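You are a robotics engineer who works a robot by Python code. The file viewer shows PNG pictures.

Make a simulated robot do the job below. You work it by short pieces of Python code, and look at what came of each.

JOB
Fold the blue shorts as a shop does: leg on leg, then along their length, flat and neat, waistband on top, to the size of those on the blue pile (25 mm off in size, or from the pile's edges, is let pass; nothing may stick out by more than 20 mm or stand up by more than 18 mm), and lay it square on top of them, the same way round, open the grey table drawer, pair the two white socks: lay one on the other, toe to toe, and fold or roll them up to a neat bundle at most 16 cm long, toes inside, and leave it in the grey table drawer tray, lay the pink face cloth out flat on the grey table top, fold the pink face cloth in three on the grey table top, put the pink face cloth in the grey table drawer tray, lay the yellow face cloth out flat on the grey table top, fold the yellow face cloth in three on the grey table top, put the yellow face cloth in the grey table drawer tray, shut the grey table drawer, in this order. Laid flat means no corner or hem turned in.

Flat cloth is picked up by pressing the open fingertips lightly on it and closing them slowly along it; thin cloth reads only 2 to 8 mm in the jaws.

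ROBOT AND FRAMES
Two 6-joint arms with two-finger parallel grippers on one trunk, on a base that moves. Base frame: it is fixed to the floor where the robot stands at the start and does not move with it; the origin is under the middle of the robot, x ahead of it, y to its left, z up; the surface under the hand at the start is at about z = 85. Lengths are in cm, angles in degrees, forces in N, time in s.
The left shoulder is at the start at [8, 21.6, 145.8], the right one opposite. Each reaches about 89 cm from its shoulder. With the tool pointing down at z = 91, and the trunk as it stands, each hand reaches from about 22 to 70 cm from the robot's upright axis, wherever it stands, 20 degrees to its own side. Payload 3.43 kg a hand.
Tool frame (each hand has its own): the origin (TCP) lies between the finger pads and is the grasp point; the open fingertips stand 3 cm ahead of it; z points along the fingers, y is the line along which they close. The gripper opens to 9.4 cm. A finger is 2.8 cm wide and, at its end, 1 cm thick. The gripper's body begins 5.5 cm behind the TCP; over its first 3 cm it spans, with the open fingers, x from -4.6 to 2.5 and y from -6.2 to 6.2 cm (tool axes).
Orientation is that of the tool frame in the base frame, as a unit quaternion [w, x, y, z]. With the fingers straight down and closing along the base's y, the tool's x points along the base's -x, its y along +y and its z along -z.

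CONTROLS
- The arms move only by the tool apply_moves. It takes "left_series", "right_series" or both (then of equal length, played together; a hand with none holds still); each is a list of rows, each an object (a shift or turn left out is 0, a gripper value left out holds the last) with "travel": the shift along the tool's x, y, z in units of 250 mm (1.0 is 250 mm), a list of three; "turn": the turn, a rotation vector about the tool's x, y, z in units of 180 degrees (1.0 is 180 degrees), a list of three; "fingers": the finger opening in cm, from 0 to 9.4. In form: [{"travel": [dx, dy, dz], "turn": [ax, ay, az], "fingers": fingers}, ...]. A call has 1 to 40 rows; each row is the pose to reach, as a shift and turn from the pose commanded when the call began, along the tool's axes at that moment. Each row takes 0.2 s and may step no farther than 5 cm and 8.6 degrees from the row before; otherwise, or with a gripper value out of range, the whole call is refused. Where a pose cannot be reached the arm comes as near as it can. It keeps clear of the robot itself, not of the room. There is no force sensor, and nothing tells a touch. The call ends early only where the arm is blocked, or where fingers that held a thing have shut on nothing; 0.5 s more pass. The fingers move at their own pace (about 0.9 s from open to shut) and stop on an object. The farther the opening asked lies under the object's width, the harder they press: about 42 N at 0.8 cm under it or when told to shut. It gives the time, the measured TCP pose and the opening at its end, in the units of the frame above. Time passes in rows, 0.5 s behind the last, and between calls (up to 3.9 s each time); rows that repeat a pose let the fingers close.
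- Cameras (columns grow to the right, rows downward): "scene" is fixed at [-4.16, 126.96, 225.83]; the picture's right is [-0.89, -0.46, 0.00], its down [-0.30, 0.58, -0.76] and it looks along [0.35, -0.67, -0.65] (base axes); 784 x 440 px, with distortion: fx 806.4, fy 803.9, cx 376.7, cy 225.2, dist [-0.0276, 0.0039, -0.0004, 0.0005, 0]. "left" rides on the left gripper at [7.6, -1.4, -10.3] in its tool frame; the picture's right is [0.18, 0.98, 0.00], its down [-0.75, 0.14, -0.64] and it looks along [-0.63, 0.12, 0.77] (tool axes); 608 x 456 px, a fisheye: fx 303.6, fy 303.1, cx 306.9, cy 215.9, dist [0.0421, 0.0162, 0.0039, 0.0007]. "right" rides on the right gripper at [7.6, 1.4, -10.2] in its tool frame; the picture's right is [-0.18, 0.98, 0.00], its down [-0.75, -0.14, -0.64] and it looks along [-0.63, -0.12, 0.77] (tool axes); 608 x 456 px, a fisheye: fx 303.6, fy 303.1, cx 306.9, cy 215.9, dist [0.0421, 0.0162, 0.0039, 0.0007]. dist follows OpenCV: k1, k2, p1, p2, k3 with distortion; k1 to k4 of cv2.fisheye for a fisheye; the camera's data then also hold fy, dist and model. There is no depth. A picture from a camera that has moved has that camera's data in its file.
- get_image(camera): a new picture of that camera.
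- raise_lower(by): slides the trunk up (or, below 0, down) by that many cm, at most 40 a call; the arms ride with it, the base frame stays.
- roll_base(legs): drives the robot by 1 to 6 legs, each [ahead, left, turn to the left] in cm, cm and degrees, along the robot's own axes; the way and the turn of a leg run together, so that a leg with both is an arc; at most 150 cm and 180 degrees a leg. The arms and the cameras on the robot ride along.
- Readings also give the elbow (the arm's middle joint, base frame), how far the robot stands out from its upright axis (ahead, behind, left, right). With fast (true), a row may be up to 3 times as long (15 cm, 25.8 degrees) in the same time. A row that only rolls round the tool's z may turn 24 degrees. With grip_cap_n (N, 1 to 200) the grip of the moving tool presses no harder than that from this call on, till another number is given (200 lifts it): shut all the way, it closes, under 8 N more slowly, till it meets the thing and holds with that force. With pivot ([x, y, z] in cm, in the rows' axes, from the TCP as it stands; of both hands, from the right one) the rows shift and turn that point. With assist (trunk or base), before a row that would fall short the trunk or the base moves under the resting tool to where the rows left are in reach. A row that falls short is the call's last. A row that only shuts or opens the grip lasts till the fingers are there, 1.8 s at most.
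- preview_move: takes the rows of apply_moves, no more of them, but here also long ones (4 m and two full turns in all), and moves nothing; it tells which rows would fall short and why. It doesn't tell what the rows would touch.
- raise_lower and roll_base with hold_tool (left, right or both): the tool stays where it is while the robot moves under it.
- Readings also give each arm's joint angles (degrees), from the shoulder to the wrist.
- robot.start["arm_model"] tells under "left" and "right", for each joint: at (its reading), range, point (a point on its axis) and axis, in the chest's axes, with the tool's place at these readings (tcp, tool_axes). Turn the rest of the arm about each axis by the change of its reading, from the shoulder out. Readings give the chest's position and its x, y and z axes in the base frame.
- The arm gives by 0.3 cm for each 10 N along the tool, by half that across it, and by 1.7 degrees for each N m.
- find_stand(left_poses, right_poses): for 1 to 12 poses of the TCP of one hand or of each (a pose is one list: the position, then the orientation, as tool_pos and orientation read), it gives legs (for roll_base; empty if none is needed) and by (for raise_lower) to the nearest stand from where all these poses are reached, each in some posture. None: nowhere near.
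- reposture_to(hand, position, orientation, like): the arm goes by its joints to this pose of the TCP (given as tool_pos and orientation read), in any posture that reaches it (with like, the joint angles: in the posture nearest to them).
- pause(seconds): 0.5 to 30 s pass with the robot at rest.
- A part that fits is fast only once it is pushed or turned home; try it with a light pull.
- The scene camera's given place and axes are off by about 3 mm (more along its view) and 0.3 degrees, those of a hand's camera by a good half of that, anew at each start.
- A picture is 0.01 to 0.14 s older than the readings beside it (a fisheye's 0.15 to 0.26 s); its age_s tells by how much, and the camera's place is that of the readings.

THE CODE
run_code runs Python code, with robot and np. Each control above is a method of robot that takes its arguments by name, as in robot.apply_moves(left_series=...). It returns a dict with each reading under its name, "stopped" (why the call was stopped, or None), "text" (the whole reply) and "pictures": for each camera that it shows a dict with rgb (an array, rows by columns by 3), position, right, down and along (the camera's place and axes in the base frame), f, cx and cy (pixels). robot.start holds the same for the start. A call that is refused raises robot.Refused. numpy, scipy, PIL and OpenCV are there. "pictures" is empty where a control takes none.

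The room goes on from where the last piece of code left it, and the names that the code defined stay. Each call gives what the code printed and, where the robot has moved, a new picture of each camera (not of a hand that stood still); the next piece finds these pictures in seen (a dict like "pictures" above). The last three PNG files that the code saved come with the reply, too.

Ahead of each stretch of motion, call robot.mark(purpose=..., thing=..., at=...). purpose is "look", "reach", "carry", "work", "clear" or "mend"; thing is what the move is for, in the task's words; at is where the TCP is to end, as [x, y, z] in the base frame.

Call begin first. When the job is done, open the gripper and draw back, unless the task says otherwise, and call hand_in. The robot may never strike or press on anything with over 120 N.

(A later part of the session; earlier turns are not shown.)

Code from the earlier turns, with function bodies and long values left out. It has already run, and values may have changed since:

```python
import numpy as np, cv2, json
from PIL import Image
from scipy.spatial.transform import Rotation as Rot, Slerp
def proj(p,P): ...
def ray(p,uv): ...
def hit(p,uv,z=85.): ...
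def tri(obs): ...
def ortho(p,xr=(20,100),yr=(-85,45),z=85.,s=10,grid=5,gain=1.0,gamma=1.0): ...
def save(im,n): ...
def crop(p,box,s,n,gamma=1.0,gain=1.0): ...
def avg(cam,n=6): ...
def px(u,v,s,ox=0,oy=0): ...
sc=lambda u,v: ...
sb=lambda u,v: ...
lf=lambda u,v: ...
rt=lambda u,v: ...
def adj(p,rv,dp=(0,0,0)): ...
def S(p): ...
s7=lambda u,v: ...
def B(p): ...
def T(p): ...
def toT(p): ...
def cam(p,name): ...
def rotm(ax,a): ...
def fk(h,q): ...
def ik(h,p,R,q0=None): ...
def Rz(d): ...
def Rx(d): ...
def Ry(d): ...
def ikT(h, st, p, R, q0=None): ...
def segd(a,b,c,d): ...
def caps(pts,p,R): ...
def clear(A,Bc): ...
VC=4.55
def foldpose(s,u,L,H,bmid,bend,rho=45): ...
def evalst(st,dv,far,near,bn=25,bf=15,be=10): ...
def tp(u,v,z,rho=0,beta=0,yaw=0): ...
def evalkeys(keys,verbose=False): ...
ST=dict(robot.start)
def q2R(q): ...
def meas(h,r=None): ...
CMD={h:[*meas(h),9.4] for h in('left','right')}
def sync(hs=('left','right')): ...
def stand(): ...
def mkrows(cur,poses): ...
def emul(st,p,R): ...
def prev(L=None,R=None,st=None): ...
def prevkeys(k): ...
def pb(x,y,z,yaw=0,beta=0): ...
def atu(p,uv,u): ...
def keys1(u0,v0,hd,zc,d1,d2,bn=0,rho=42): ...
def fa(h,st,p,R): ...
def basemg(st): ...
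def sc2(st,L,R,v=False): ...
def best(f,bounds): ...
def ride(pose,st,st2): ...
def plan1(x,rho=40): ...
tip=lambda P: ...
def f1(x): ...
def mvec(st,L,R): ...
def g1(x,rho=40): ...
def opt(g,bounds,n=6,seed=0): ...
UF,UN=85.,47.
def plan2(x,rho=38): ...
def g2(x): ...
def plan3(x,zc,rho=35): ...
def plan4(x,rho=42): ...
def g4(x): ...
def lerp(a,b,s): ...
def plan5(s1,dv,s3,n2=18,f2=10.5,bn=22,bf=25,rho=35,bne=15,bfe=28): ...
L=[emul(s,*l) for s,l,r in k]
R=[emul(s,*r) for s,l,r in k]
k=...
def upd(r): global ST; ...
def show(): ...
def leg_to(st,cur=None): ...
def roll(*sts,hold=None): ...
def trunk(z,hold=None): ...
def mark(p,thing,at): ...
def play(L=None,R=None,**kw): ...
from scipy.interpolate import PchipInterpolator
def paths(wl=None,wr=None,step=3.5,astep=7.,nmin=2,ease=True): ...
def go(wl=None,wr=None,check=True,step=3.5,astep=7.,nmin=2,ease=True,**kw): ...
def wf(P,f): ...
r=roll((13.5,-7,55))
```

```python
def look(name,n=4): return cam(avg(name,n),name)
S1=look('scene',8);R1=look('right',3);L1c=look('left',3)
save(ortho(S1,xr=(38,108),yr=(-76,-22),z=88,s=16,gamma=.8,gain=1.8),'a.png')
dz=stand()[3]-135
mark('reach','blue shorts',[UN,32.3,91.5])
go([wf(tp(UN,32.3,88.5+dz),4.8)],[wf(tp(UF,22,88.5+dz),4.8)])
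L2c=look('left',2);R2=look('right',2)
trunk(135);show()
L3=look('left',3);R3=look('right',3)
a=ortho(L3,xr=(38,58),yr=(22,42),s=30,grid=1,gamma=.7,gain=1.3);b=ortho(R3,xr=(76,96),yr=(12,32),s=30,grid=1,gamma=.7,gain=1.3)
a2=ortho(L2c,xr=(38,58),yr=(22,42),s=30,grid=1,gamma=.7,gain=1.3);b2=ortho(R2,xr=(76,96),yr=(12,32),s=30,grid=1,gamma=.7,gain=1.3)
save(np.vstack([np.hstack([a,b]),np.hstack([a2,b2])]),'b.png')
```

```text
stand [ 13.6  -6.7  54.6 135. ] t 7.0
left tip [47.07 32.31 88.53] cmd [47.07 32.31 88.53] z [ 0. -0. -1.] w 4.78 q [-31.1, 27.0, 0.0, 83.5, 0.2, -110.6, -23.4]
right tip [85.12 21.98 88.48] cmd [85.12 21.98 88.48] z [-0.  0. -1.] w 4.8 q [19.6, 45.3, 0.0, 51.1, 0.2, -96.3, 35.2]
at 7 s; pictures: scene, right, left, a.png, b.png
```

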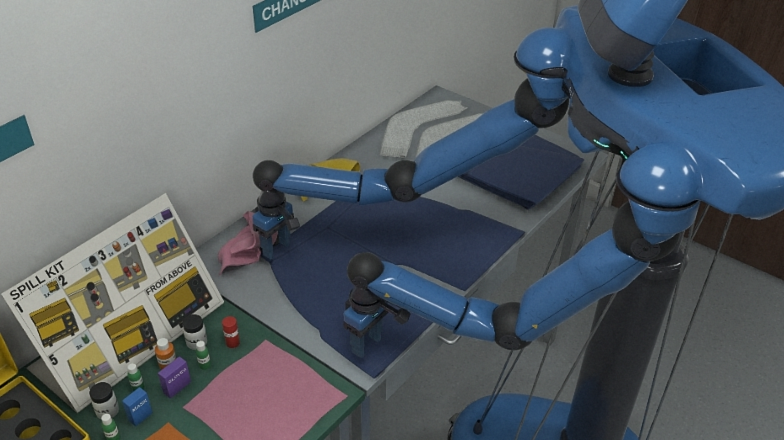

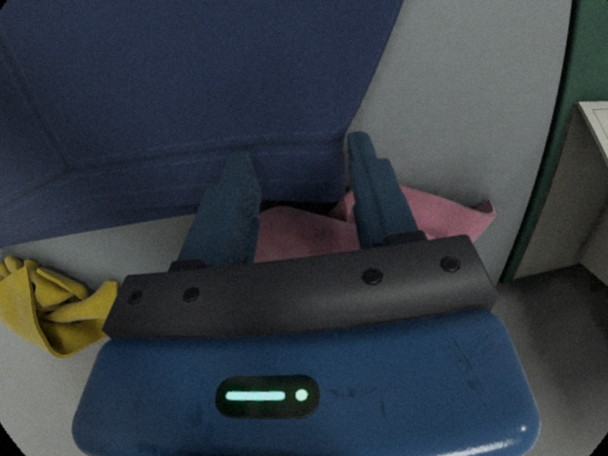

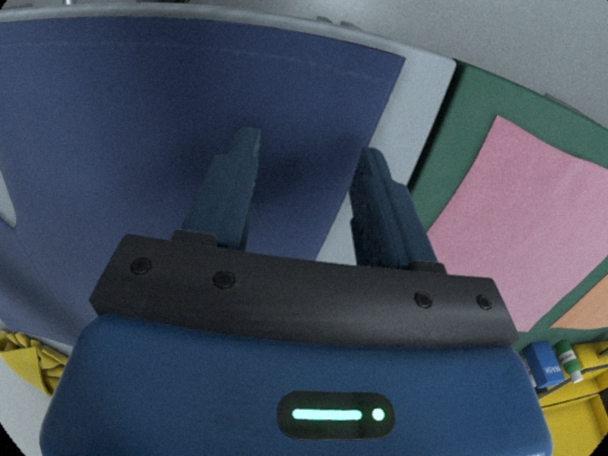

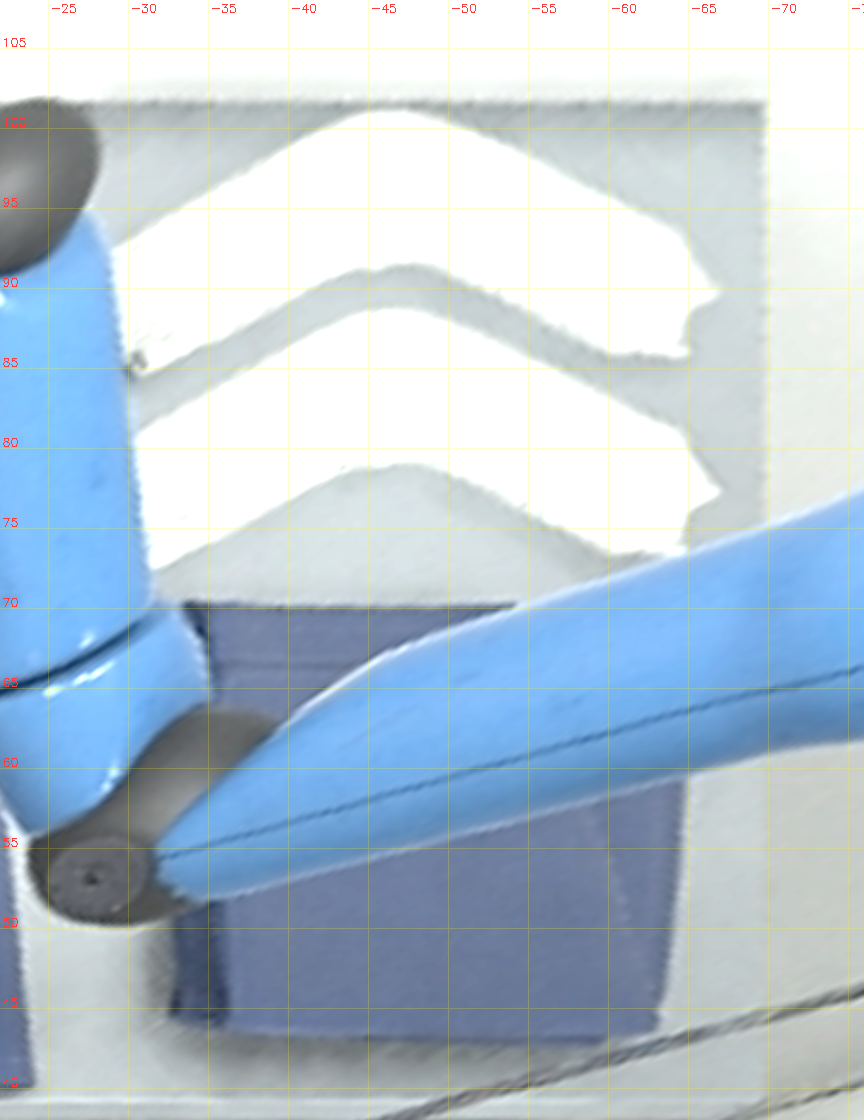

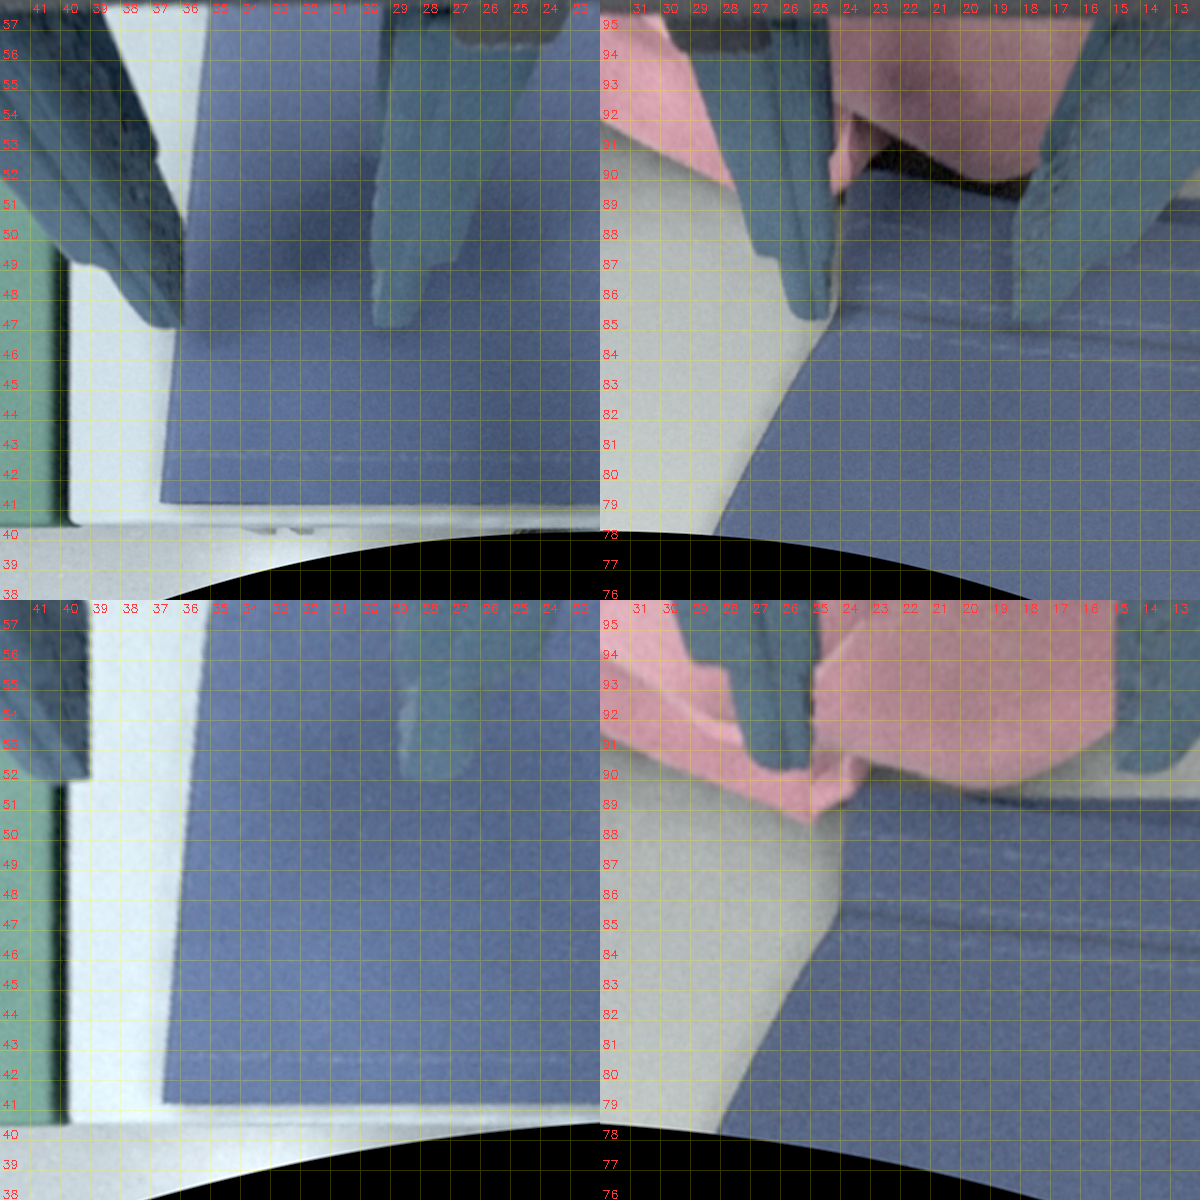

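```python
UF=85.6
mark('reach','blue shorts',[UN,32.8,87.8])
go([tp(UN,32.8,86),tp(UN,32.8,84.75)],[tp(UF,20.9,86),tp(UF,20.9,84.75)],step=.8);show()
```

```text
stand [ 13.6  -6.7  54.6 135. ] t 8.6
left tip [47.02 32.82 85.25] cmd [47.   32.8  84.75] z [ 0.  0. -1.] w 4.78 q [-30.6, 26.4, 0.0, 78.3, 0.0, -104.7, -24.4]
right tip [85.56 20.92 85.32] cmd [85.6  20.9  84.75] z [ 0.01 -0.   -1.  ] w 4.8 q [20.5, 45.3, 0.0, 45.2, -0.4, -90.0, 34.3]
at 9 s; pictures: scene, right, left
```

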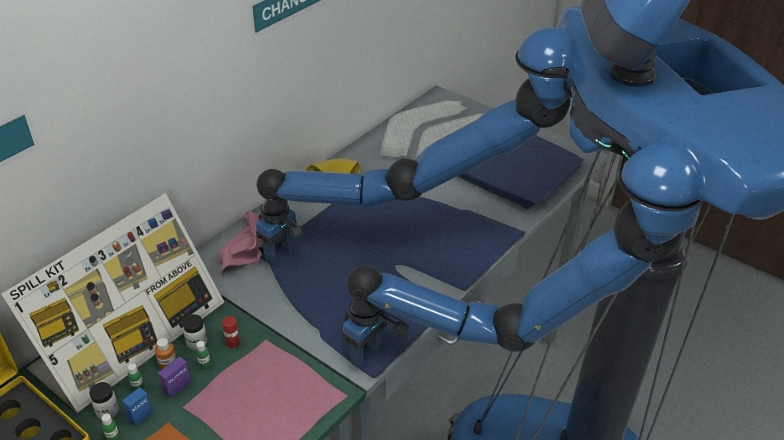

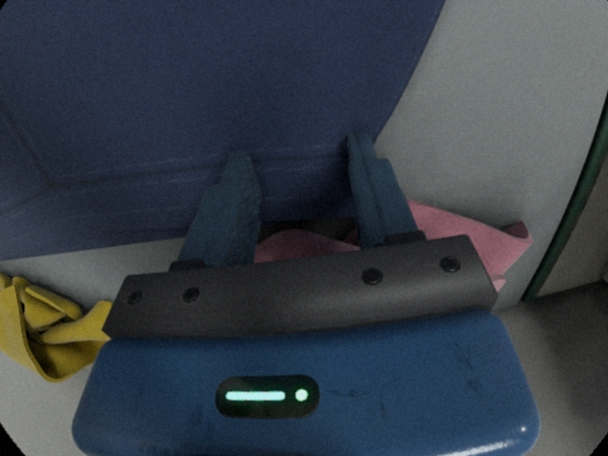

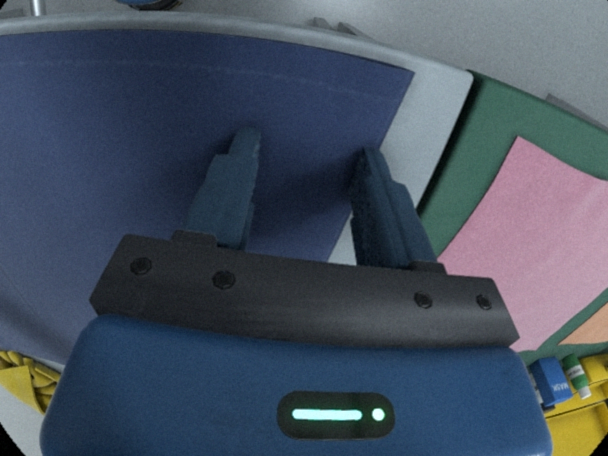

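```python
def pinch_rows(h,z,shift,df=.45,wend=1.3):
    p,R,w=CMD[h];t=tip((p,R));ws=list(np.arange(w-df,wend,-df))+[0,0,0]
    rows=[];prevw=w
    for x in ws:
        tt=t+np.asarray(shift,float)*(w-max(prevw,.4))/2;tt[2]=z
        rows.append((tt-3*R[:,2],R,float(x)));prevw=x
    return rows
mark('reach','blue shorts',[UN,30.6,88])
play(pinch_rows('left',85.0,[0,-1,0]),pinch_rows('right',85.05,[0,-1,0]));show()
def hands(n='h.png',box=(150,40,470,280),s=2.4,gamma=.7,gain=1.5,which=('left','right')):
    ims=[]
    for h in which:
        p=avg(h,2);im=Image.fromarray((np.clip((p['rgb']/255.)**gamma*gain,0,1)*255).astype(np.uint8)).crop(box)
        ims.append(np.array(im.resize((int(im.width*s),int(im.height*s)),Image.BICUBIC)))
    save(np.hstack(ims),n)
hands()
```

```text
stand [ 13.6  -6.7  54.6 135. ] t 10.8
left tip [47.03 30.72 85.27] cmd [47.  30.6 85. ] z [ 0.  0. -1.] w 0.48 q [-32.9, 24.8, 0.0, 81.0, 0.0, -105.6, -22.1]
right tip [85.52 18.87 85.47] cmd [85.6  18.7  85.05] z [ 0.  0. -1.] w 0.86 q [22.3, 42.2, 0.0, 51.4, 0.1, -93.4, 32.6]
at 11 s; pictures: scene, right, left, h.png
```

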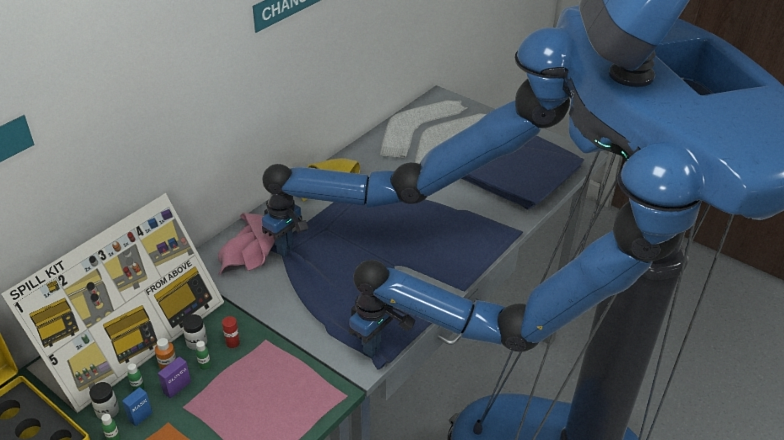

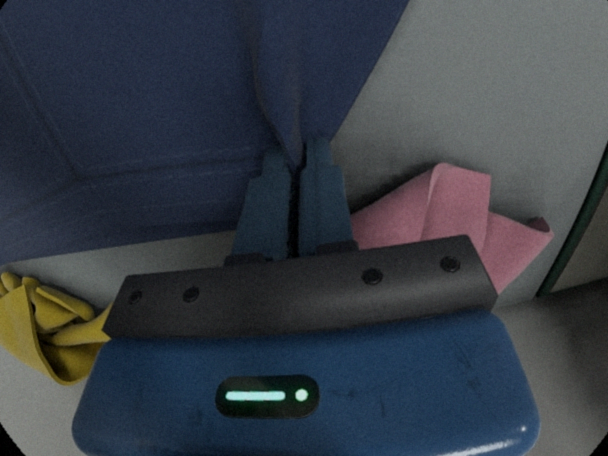

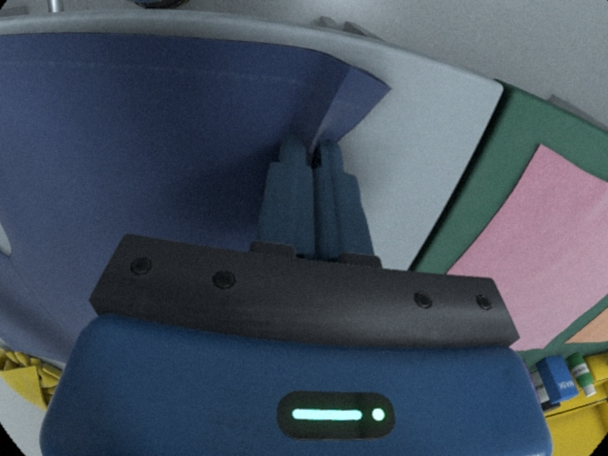

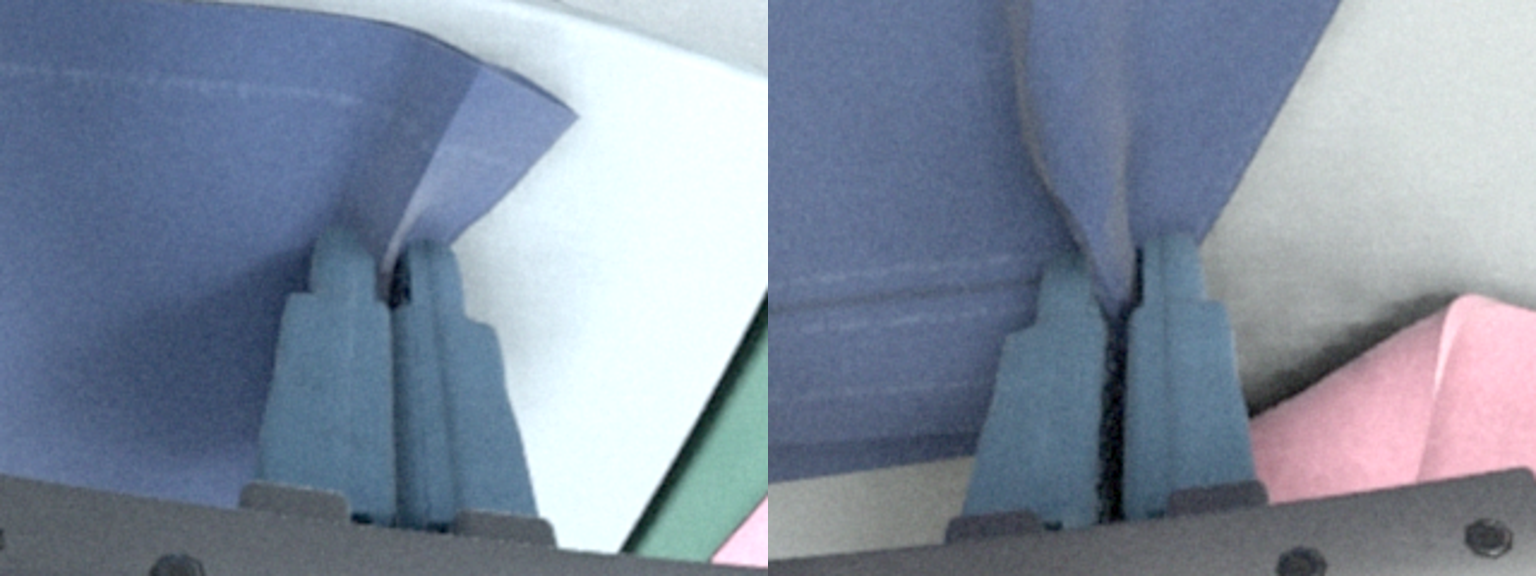

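```python
S2=look('scene',4);save(ortho(S2,xr=(35,108),yr=(-40,42),z=85.2,s=13,gamma=.7,gain=1.2),'a.png')
VC=5.0
mark('work','blue shorts',[UN+.5,VC+18,99])
go([tp(UN,28.5,90.5,3,8),tp(UN+.5,VC+18,96,10,22)],[tp(UF-.2,18,89,10,8),tp(UF-.3,VC+10.5,92,30,25)],step=2,astep=5);show()
```

```text
stand [ 13.6  -6.7  54.6 135. ] t 13.3
left tip [47.45 22.93 95.95] cmd [47.5 23.  96. ] z [ 0.38  0.16 -0.91] w 0.48 q [-44.2, 12.7, 0.0, 115.9, -5.3, -105.0, -15.3]
right tip [85.2  15.49 92.04] cmd [85.3 15.5 92. ] z [ 0.42  0.45 -0.78] w 0.76 q [30.6, 14.6, 0.0, 99.6, 14.1, -78.4, 32.5]
at 13 s; pictures: scene, right, left, a.png
```

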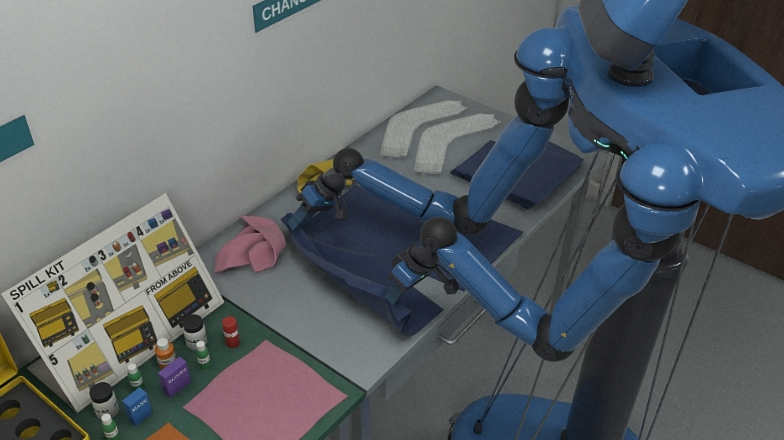

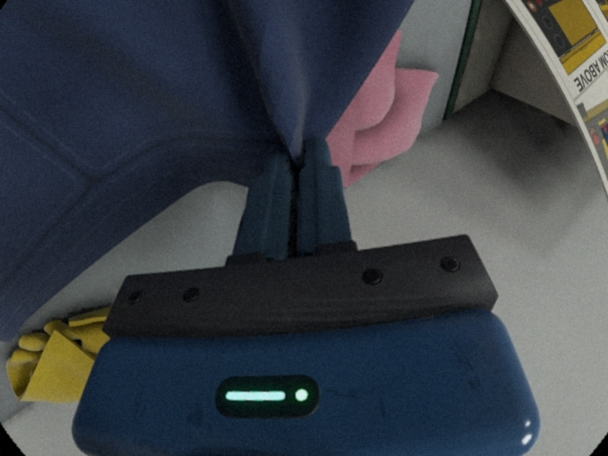

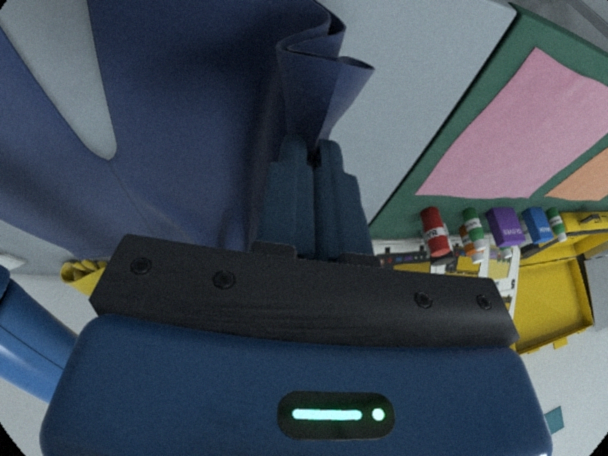

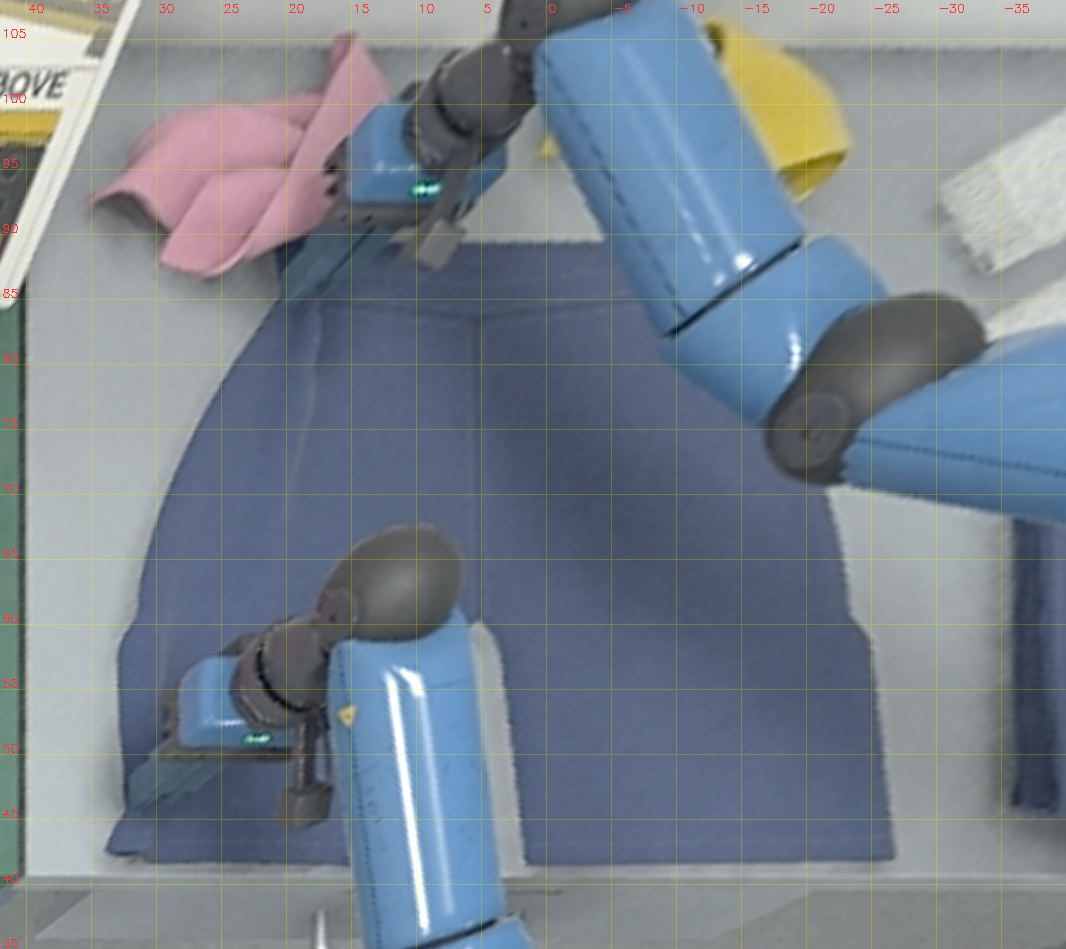

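```python
p=avg('scene',4);crop(p,(250,160,540,370),5,'a.png',gamma=.8,gain=2.2)
hands(box=(100,0,500,260),s=2,gain=2)
```

```text
at 14 s; pictures: a.png, h.png
```

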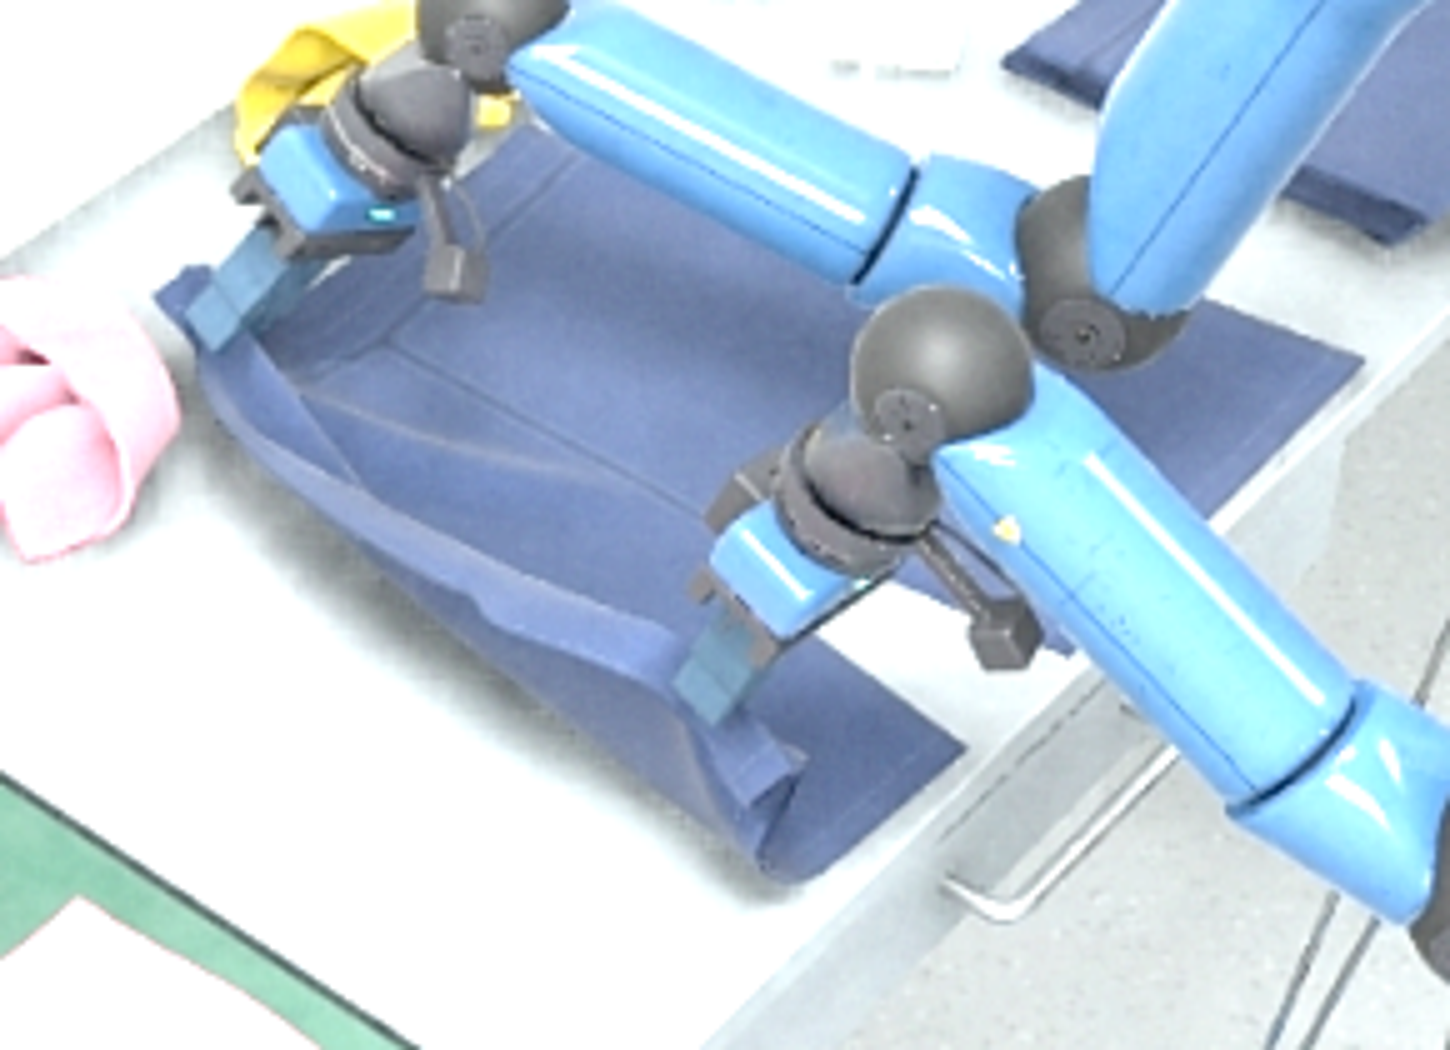

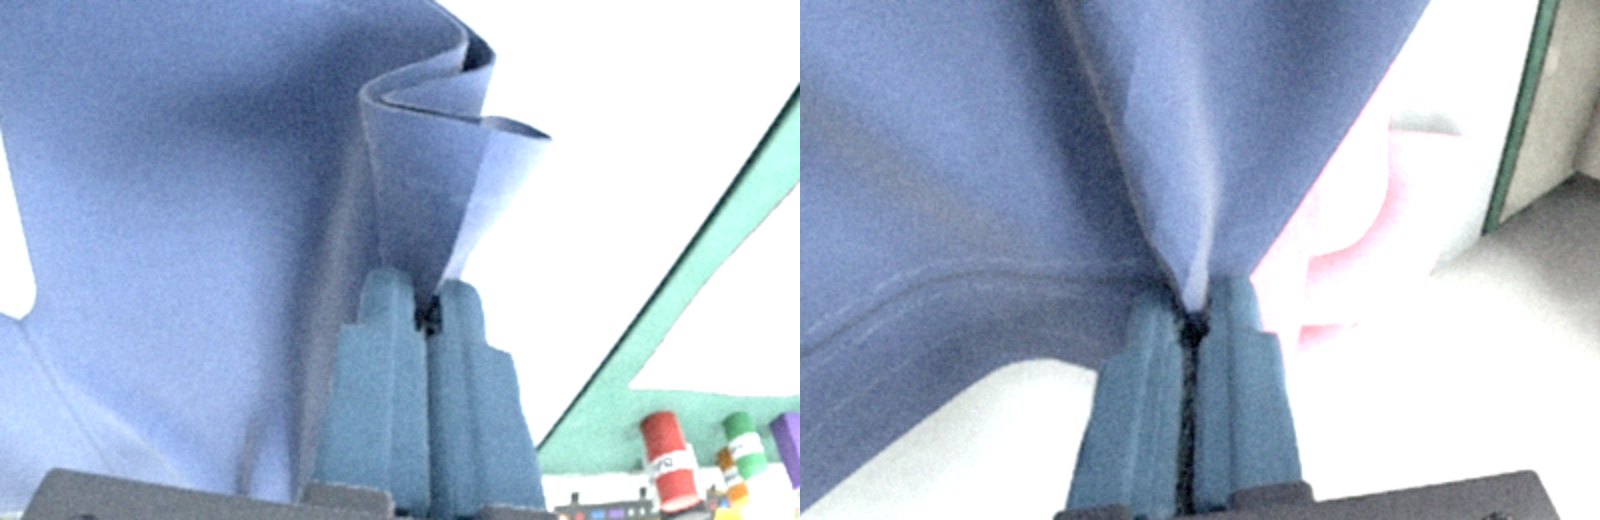

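```python
s=stand();mark('work','blue shorts',[UN,VC-3,99])
roll((s[0],s[1]-20.5,s[2]));show()
p=avg('scene',3);crop(p,(250,130,580,370),4.4,'a.png',gamma=.8,gain=2.2);crop(p,(420,240,784,440),4,'b.png',gamma=.8,gain=1.8)
```

```text
stand [ 13.7 -27.6  54.8 135. ] t 15.6
left tip [47.34  2.79 95.81] cmd [47.34  2.79 95.81] z [ 0.37  0.16 -0.91] w 0.48 q [-44.1, 12.7, 0.0, 115.8, -5.3, -104.9, -15.3]
right tip [85.14 -4.59 91.98] cmd [85.14 -4.59 91.98] z [ 0.42  0.45 -0.78] w 0.76 q [30.6, 14.7, 0.0, 99.5, 14.1, -78.4, 32.4]
at 16 s; pictures: scene, right, left, a.png, b.png
```

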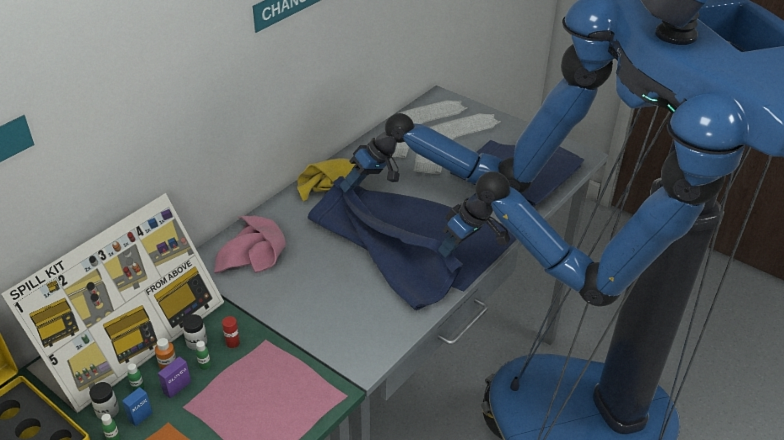

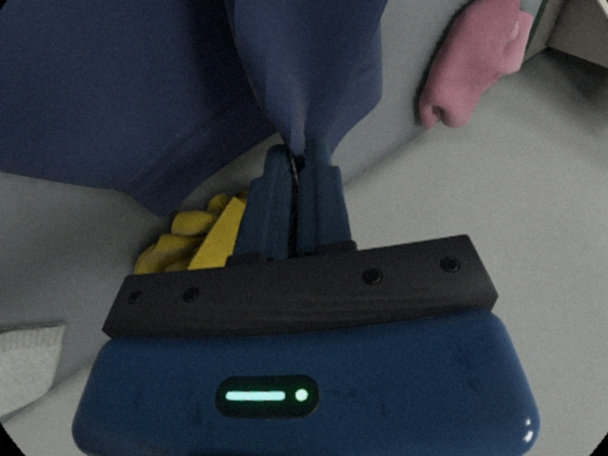

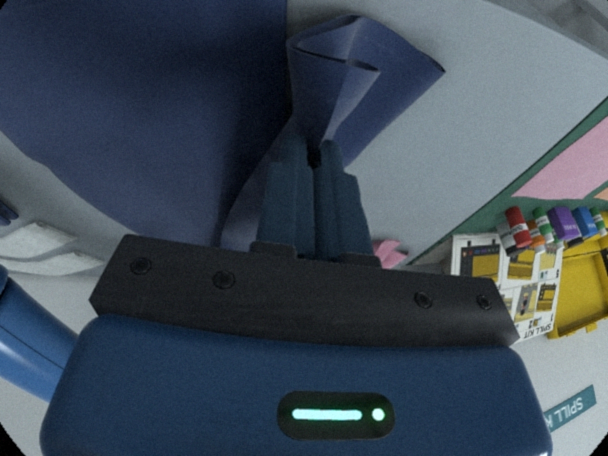

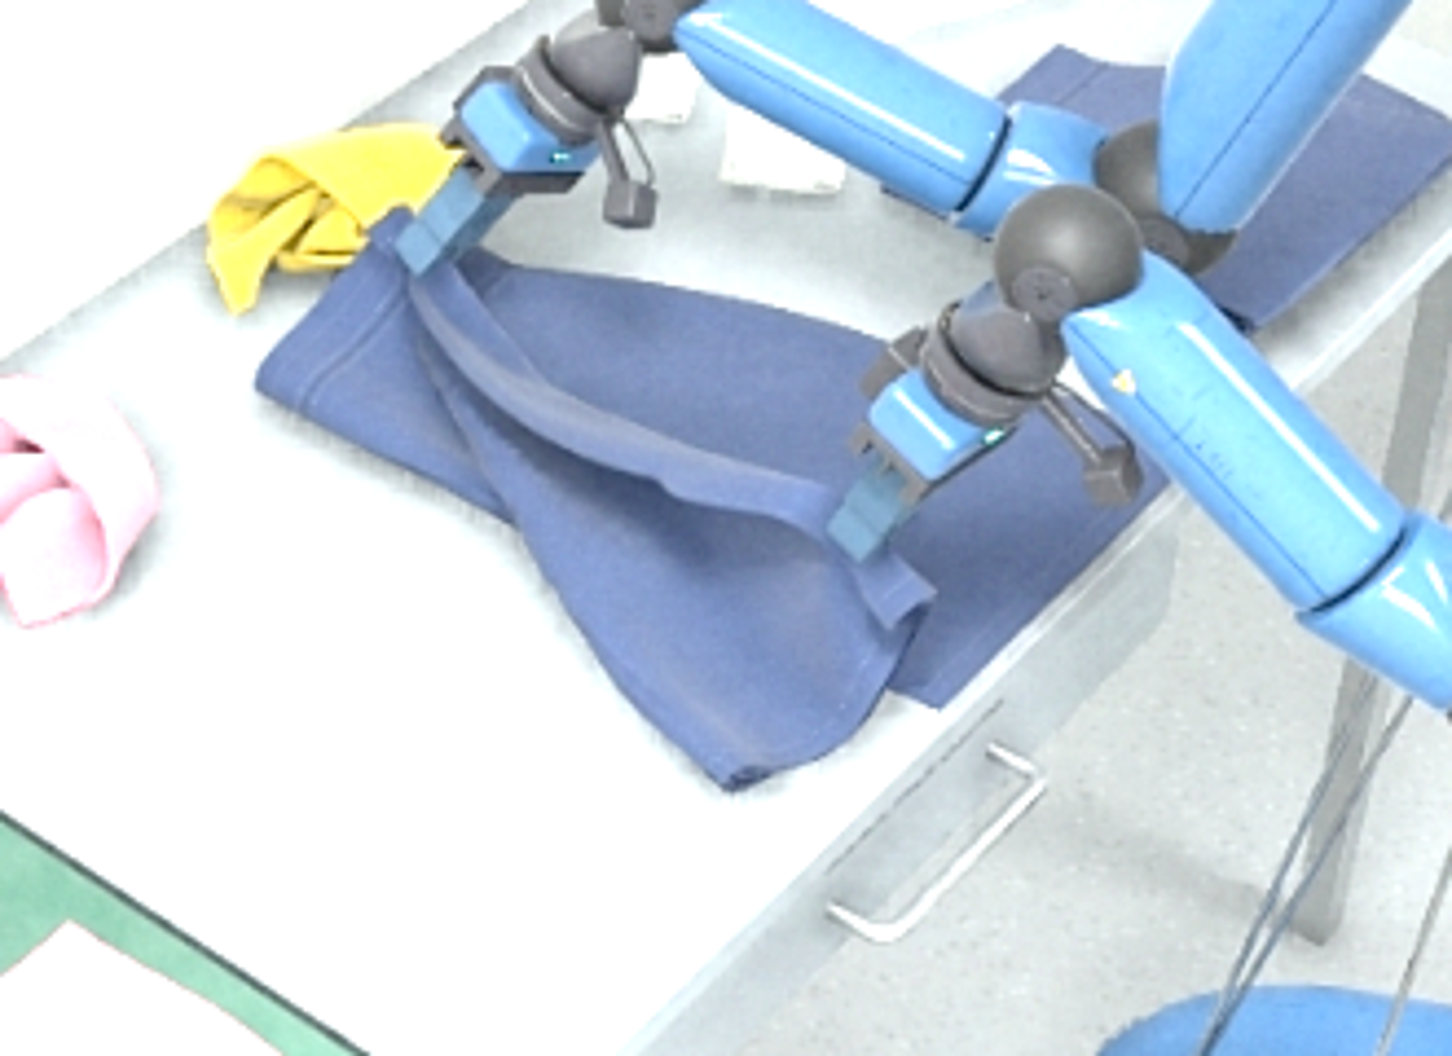

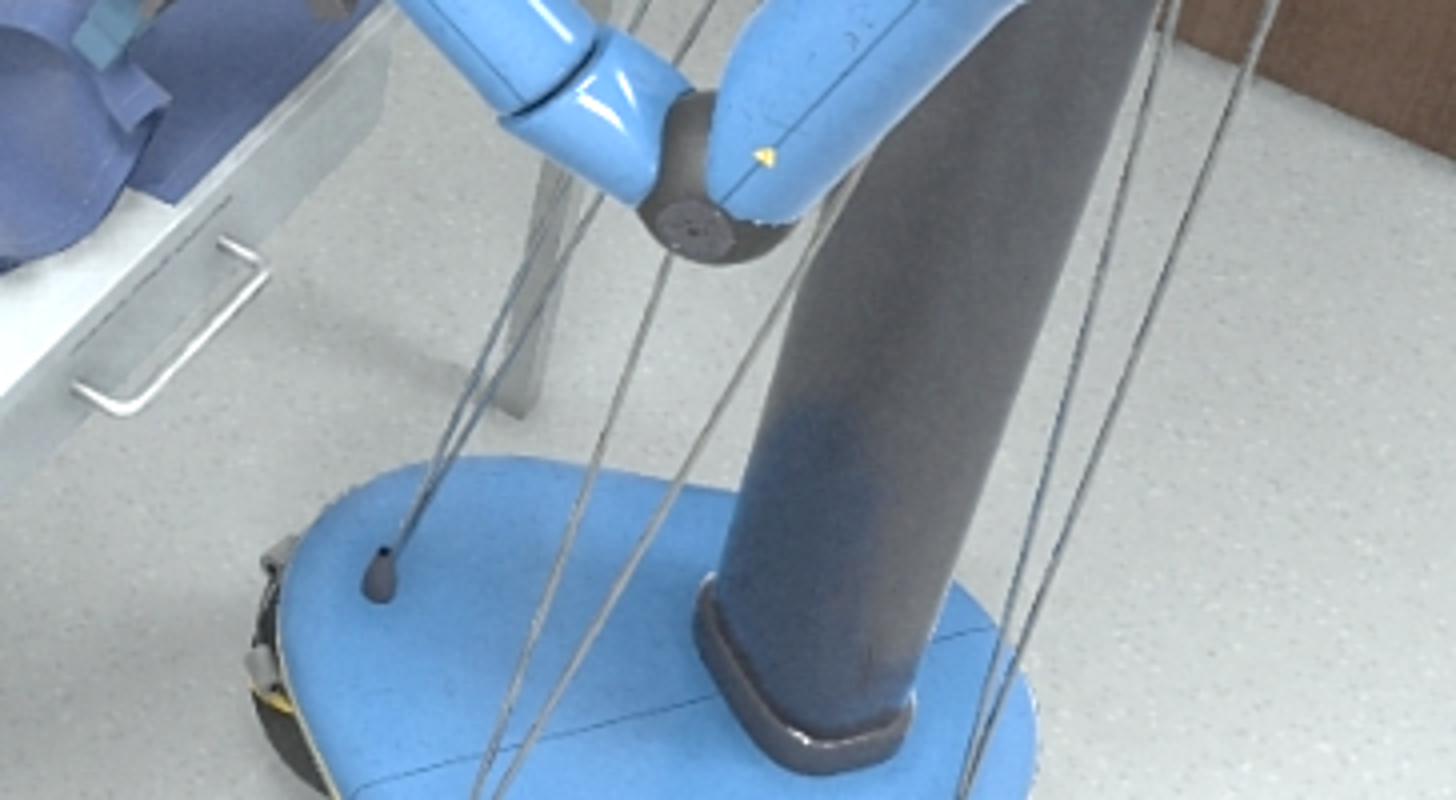

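```python
Sx=cam(p,'scene');s=stand()
bb=lambda u,v:px(u,v,4,420,240)
print('foot',hit(Sx,bb(500,410),0),hit(Sx,bb(524,417),0))
for uv in[(480,455),(400,470),(330,510),(280,600),(300,720),(335,795),(250,670),(270,770),(740,490),(950,580),(1035,700),(380,595),(350,790),(995,628)]:
    print(uv,[Rz(-s[2])@(hit(Sx,bb(*uv),z)-np.array([s[0],s[1],0])) for z in(10,18,24)])
save(ortho(Sx,xr=(35,108),yr=(-40,42),z=85.3,s=13,gamma=.7,gain=1.4),'a.png')
```

```text
foot [ 46.41 -69.09   0.  ] [ 44.26 -69.74   0.  ]
(480, 455) [array([ -6.1 , -38.71,  10.  ]), array([ -2.22, -32.74,  18.  ]), array([  0.69, -28.26,  24.  ])]
(400, 470) [array([  1.28, -39.05,  10.  ]), array([  4.89, -33.06,  18.  ]), array([  7.59, -28.57,  24.  ])]
(330, 510) [array([  8.82, -36.57,  10.  ]), array([ 12.15, -30.68,  18.  ]), array([ 14.65, -26.25,  24.  ])]
(280, 600) [array([ 16.52, -28.77,  10.  ]), array([ 19.57, -23.16,  18.  ]), array([ 21.85, -18.96,  24.  ])]
(300, 720) [array([ 19.47, -17.08,  10.  ]), array([ 22.4, -11.9,  18. ]), array([24.6 , -8.02, 24.  ])]
(335, 795) [array([19.5 , -9.67, 10.  ]), array([22.44, -4.77, 18.  ]), array([24.64, -1.1 , 24.  ])]
(250, 670) [array([ 21.54, -22.78,  10.  ]), array([ 24.4 , -17.39,  18.  ]), array([ 26.54, -13.35,  24.  ])]
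(270, 770) [array([ 23.57, -13.26,  10.  ]), array([26.35, -8.23, 18.  ]), array([28.43, -4.45, 24.  ])]
(740, 490) [array([-26.05, -28.97,  10.  ]), array([-21.43, -23.35,  18.  ]), array([-17.96, -19.14,  24.  ])]
(950, 580) [array([-38.42, -15.31,  10.  ]), array([-33.34, -10.2 ,  18.  ]), array([-29.53,  -6.37,  24.  ])]
(1035, 700) [array([-38.68,  -2.51,  10.  ]), array([-33.6 ,   2.12,  18.  ]), array([-29.78,   5.6 ,  24.  ])]
(380, 595) [array([  8.3 , -26.98,  10.  ]), array([ 11.65, -21.44,  18.  ]), array([ 14.16, -17.28,  24.  ])]
(350, 790) [array([18.19, -9.78, 10.  ]), array([21.17, -4.88, 18.  ]), array([23.4, -1.2, 24. ])]
(995, 628) [array([-39.41,  -9.83,  10.  ]), array([-34.29,  -4.93,  18.  ]), array([-30.46,  -1.25,  24.  ])]
at 16 s; pictures: a.png
```

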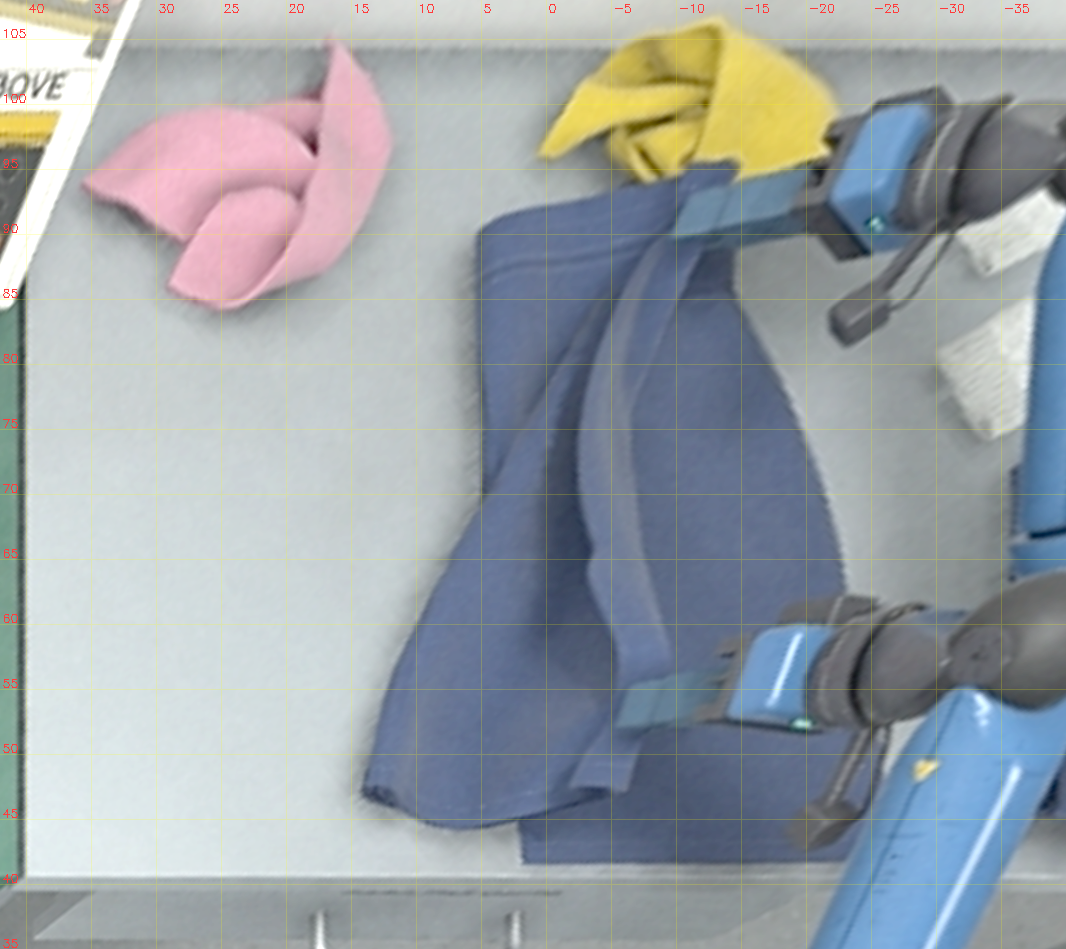

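```python
def basemg(st):
    m=99;Rb=Rz(st[2])[:2,:2]
    for c,r in[((12,13),15.5),((12,-13),15.5),((3,10),18),((3,-10),18),((-12,0),19)]:
        pc=np.array(st[:2])+Rb@np.array(c)
        for l in[(45,35.5),(45,43),(45,-70)]: m=min(m,np.linalg.norm(pc-l)-r-2.2)
    for c in[(9,17),(9,-17),(-24,8),(-24,-8)]:
        m=min(m,38.5-(st[0]+(Rb@np.array(c))[0]))
    return m
s3=(13,-50,44,135)
VC=5.2
Lw=[tp(46.8,1,101,15,30),tp(46.6,-4,104,20,35),tp(46.8,-12,101,28,32),tp(47,-17.5,94,33,22),tp(47,-20,87,35,14)]
Rw=[tp(85.2,-4.3,92.8,31,26),tp(85.2,-4.5,93.3,32,27),tp(85.3,-6,92,33,28),tp(85.4,-7.5,89.5,35,28),tp(85.5,-8.3,87,36,28)]
for l,r in zip(Lw,Rw): print(round(np.linalg.norm(tip(l)-tip(r)),1),end=' ');sc2(s3,l,r,v=True)
sc2(s3,CMD['left'][:2],CMD['right'][:2],v=True)
print(prev([CMD['left'][:2]]+Lw,[CMD['right'][:2]]+Rw,s3))
```

```text
39.6 {'reach': 52, 'yawin': 48, 'yawout': 113, 'el': 31, 'wr': 14, 'sh': 83} {'reach': 6, 'yawin': 51, 'yawout': 110, 'el': 101, 'wr': 61, 'sh': 113} base 6.1 clr 23.0
40.1 {'reach': 63, 'yawin': 42, 'yawout': 119, 'el': 20, 'wr': 15, 'sh': 78} {'reach': 7, 'yawin': 51, 'yawout': 110, 'el': 98, 'wr': 61, 'sh': 111} base 6.1 clr 20.0
40.0 {'reach': 66, 'yawin': 24, 'yawout': 137, 'el': 17, 'wr': 20, 'sh': 70} {'reach': 8, 'yawin': 52, 'yawout': 109, 'el': 94, 'wr': 62, 'sh': 108} base 6.1 clr 13.7
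39.9 {'reach': 54, 'yawin': 9, 'yawout': 152, 'el': 28, 'wr': 20, 'sh': 69} {'reach': 9, 'yawin': 53, 'yawout': 108, 'el': 94, 'wr': 67, 'sh': 105} base 6.1 clr 6.1
40.2 {'reach': 41, 'yawin': 4, 'yawout': 157, 'el': 43, 'wr': 20, 'sh': 70} {'reach': 7, 'yawin': 54, 'yawout': 107, 'el': 97, 'wr': 71, 'sh': 104} base 6.1 clr 1.9
{'reach': 41, 'yawin': 49, 'yawout': 112, 'el': 44, 'wr': 14, 'sh': 87} {'reach': 5, 'yawin': 51, 'yawout': 110, 'el': 103, 'wr': 62, 'sh': 113} base 6.1 clr 22.9
every row is in reach
at 16 s; pictures: scene
```

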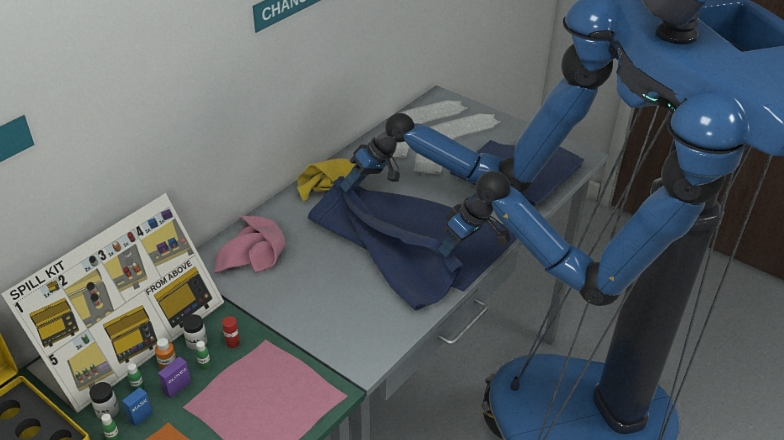

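```python
mark('work','blue shorts',[46.6,-5,106])
r=roll(s3,hold='both');show()
go(Lw[:2],Rw[:2],step=2,astep=5);show()
p=avg('scene',3);crop(p,(270,110,580,340),4.6,'a.png',gamma=.8,gain=2.2)
```

```text
stand [ 12.6 -49.3  43.9 135. ] t 21.5
left tip [47.29  2.83 95.83] cmd [47.29  2.83 95.83] z [ 0.38  0.16 -0.91] w 0.48 q [-5.8, 20.4, 0.0, 104.3, 6.1, -101.0, -38.0]
right tip [85.11 -4.62 91.98] cmd [85.11 -4.62 91.98] z [ 0.42  0.45 -0.78] w 0.76 q [-2.7, 46.3, 0.0, 46.5, 0.1, -54.5, 53.2]
stand [ 12.6 -49.3  43.9 135. ] t 23.3
left tip [ 46.61  -4.12 104.04] cmd [ 46.6  -4.  104. ] z [ 0.57  0.28 -0.77] w 0.48 q [-13.1, 12.0, 0.0, 127.8, 3.1, -100.2, -35.8]
right tip [85.09 -4.54 93.34] cmd [85.2 -4.5 93.3] z [ 0.45  0.47 -0.76] w 0.76 q [-3.0, 44.5, 0.0, 51.2, -0.7, -54.9, 55.1]
at 23 s; pictures: scene, right, left, a.png
```

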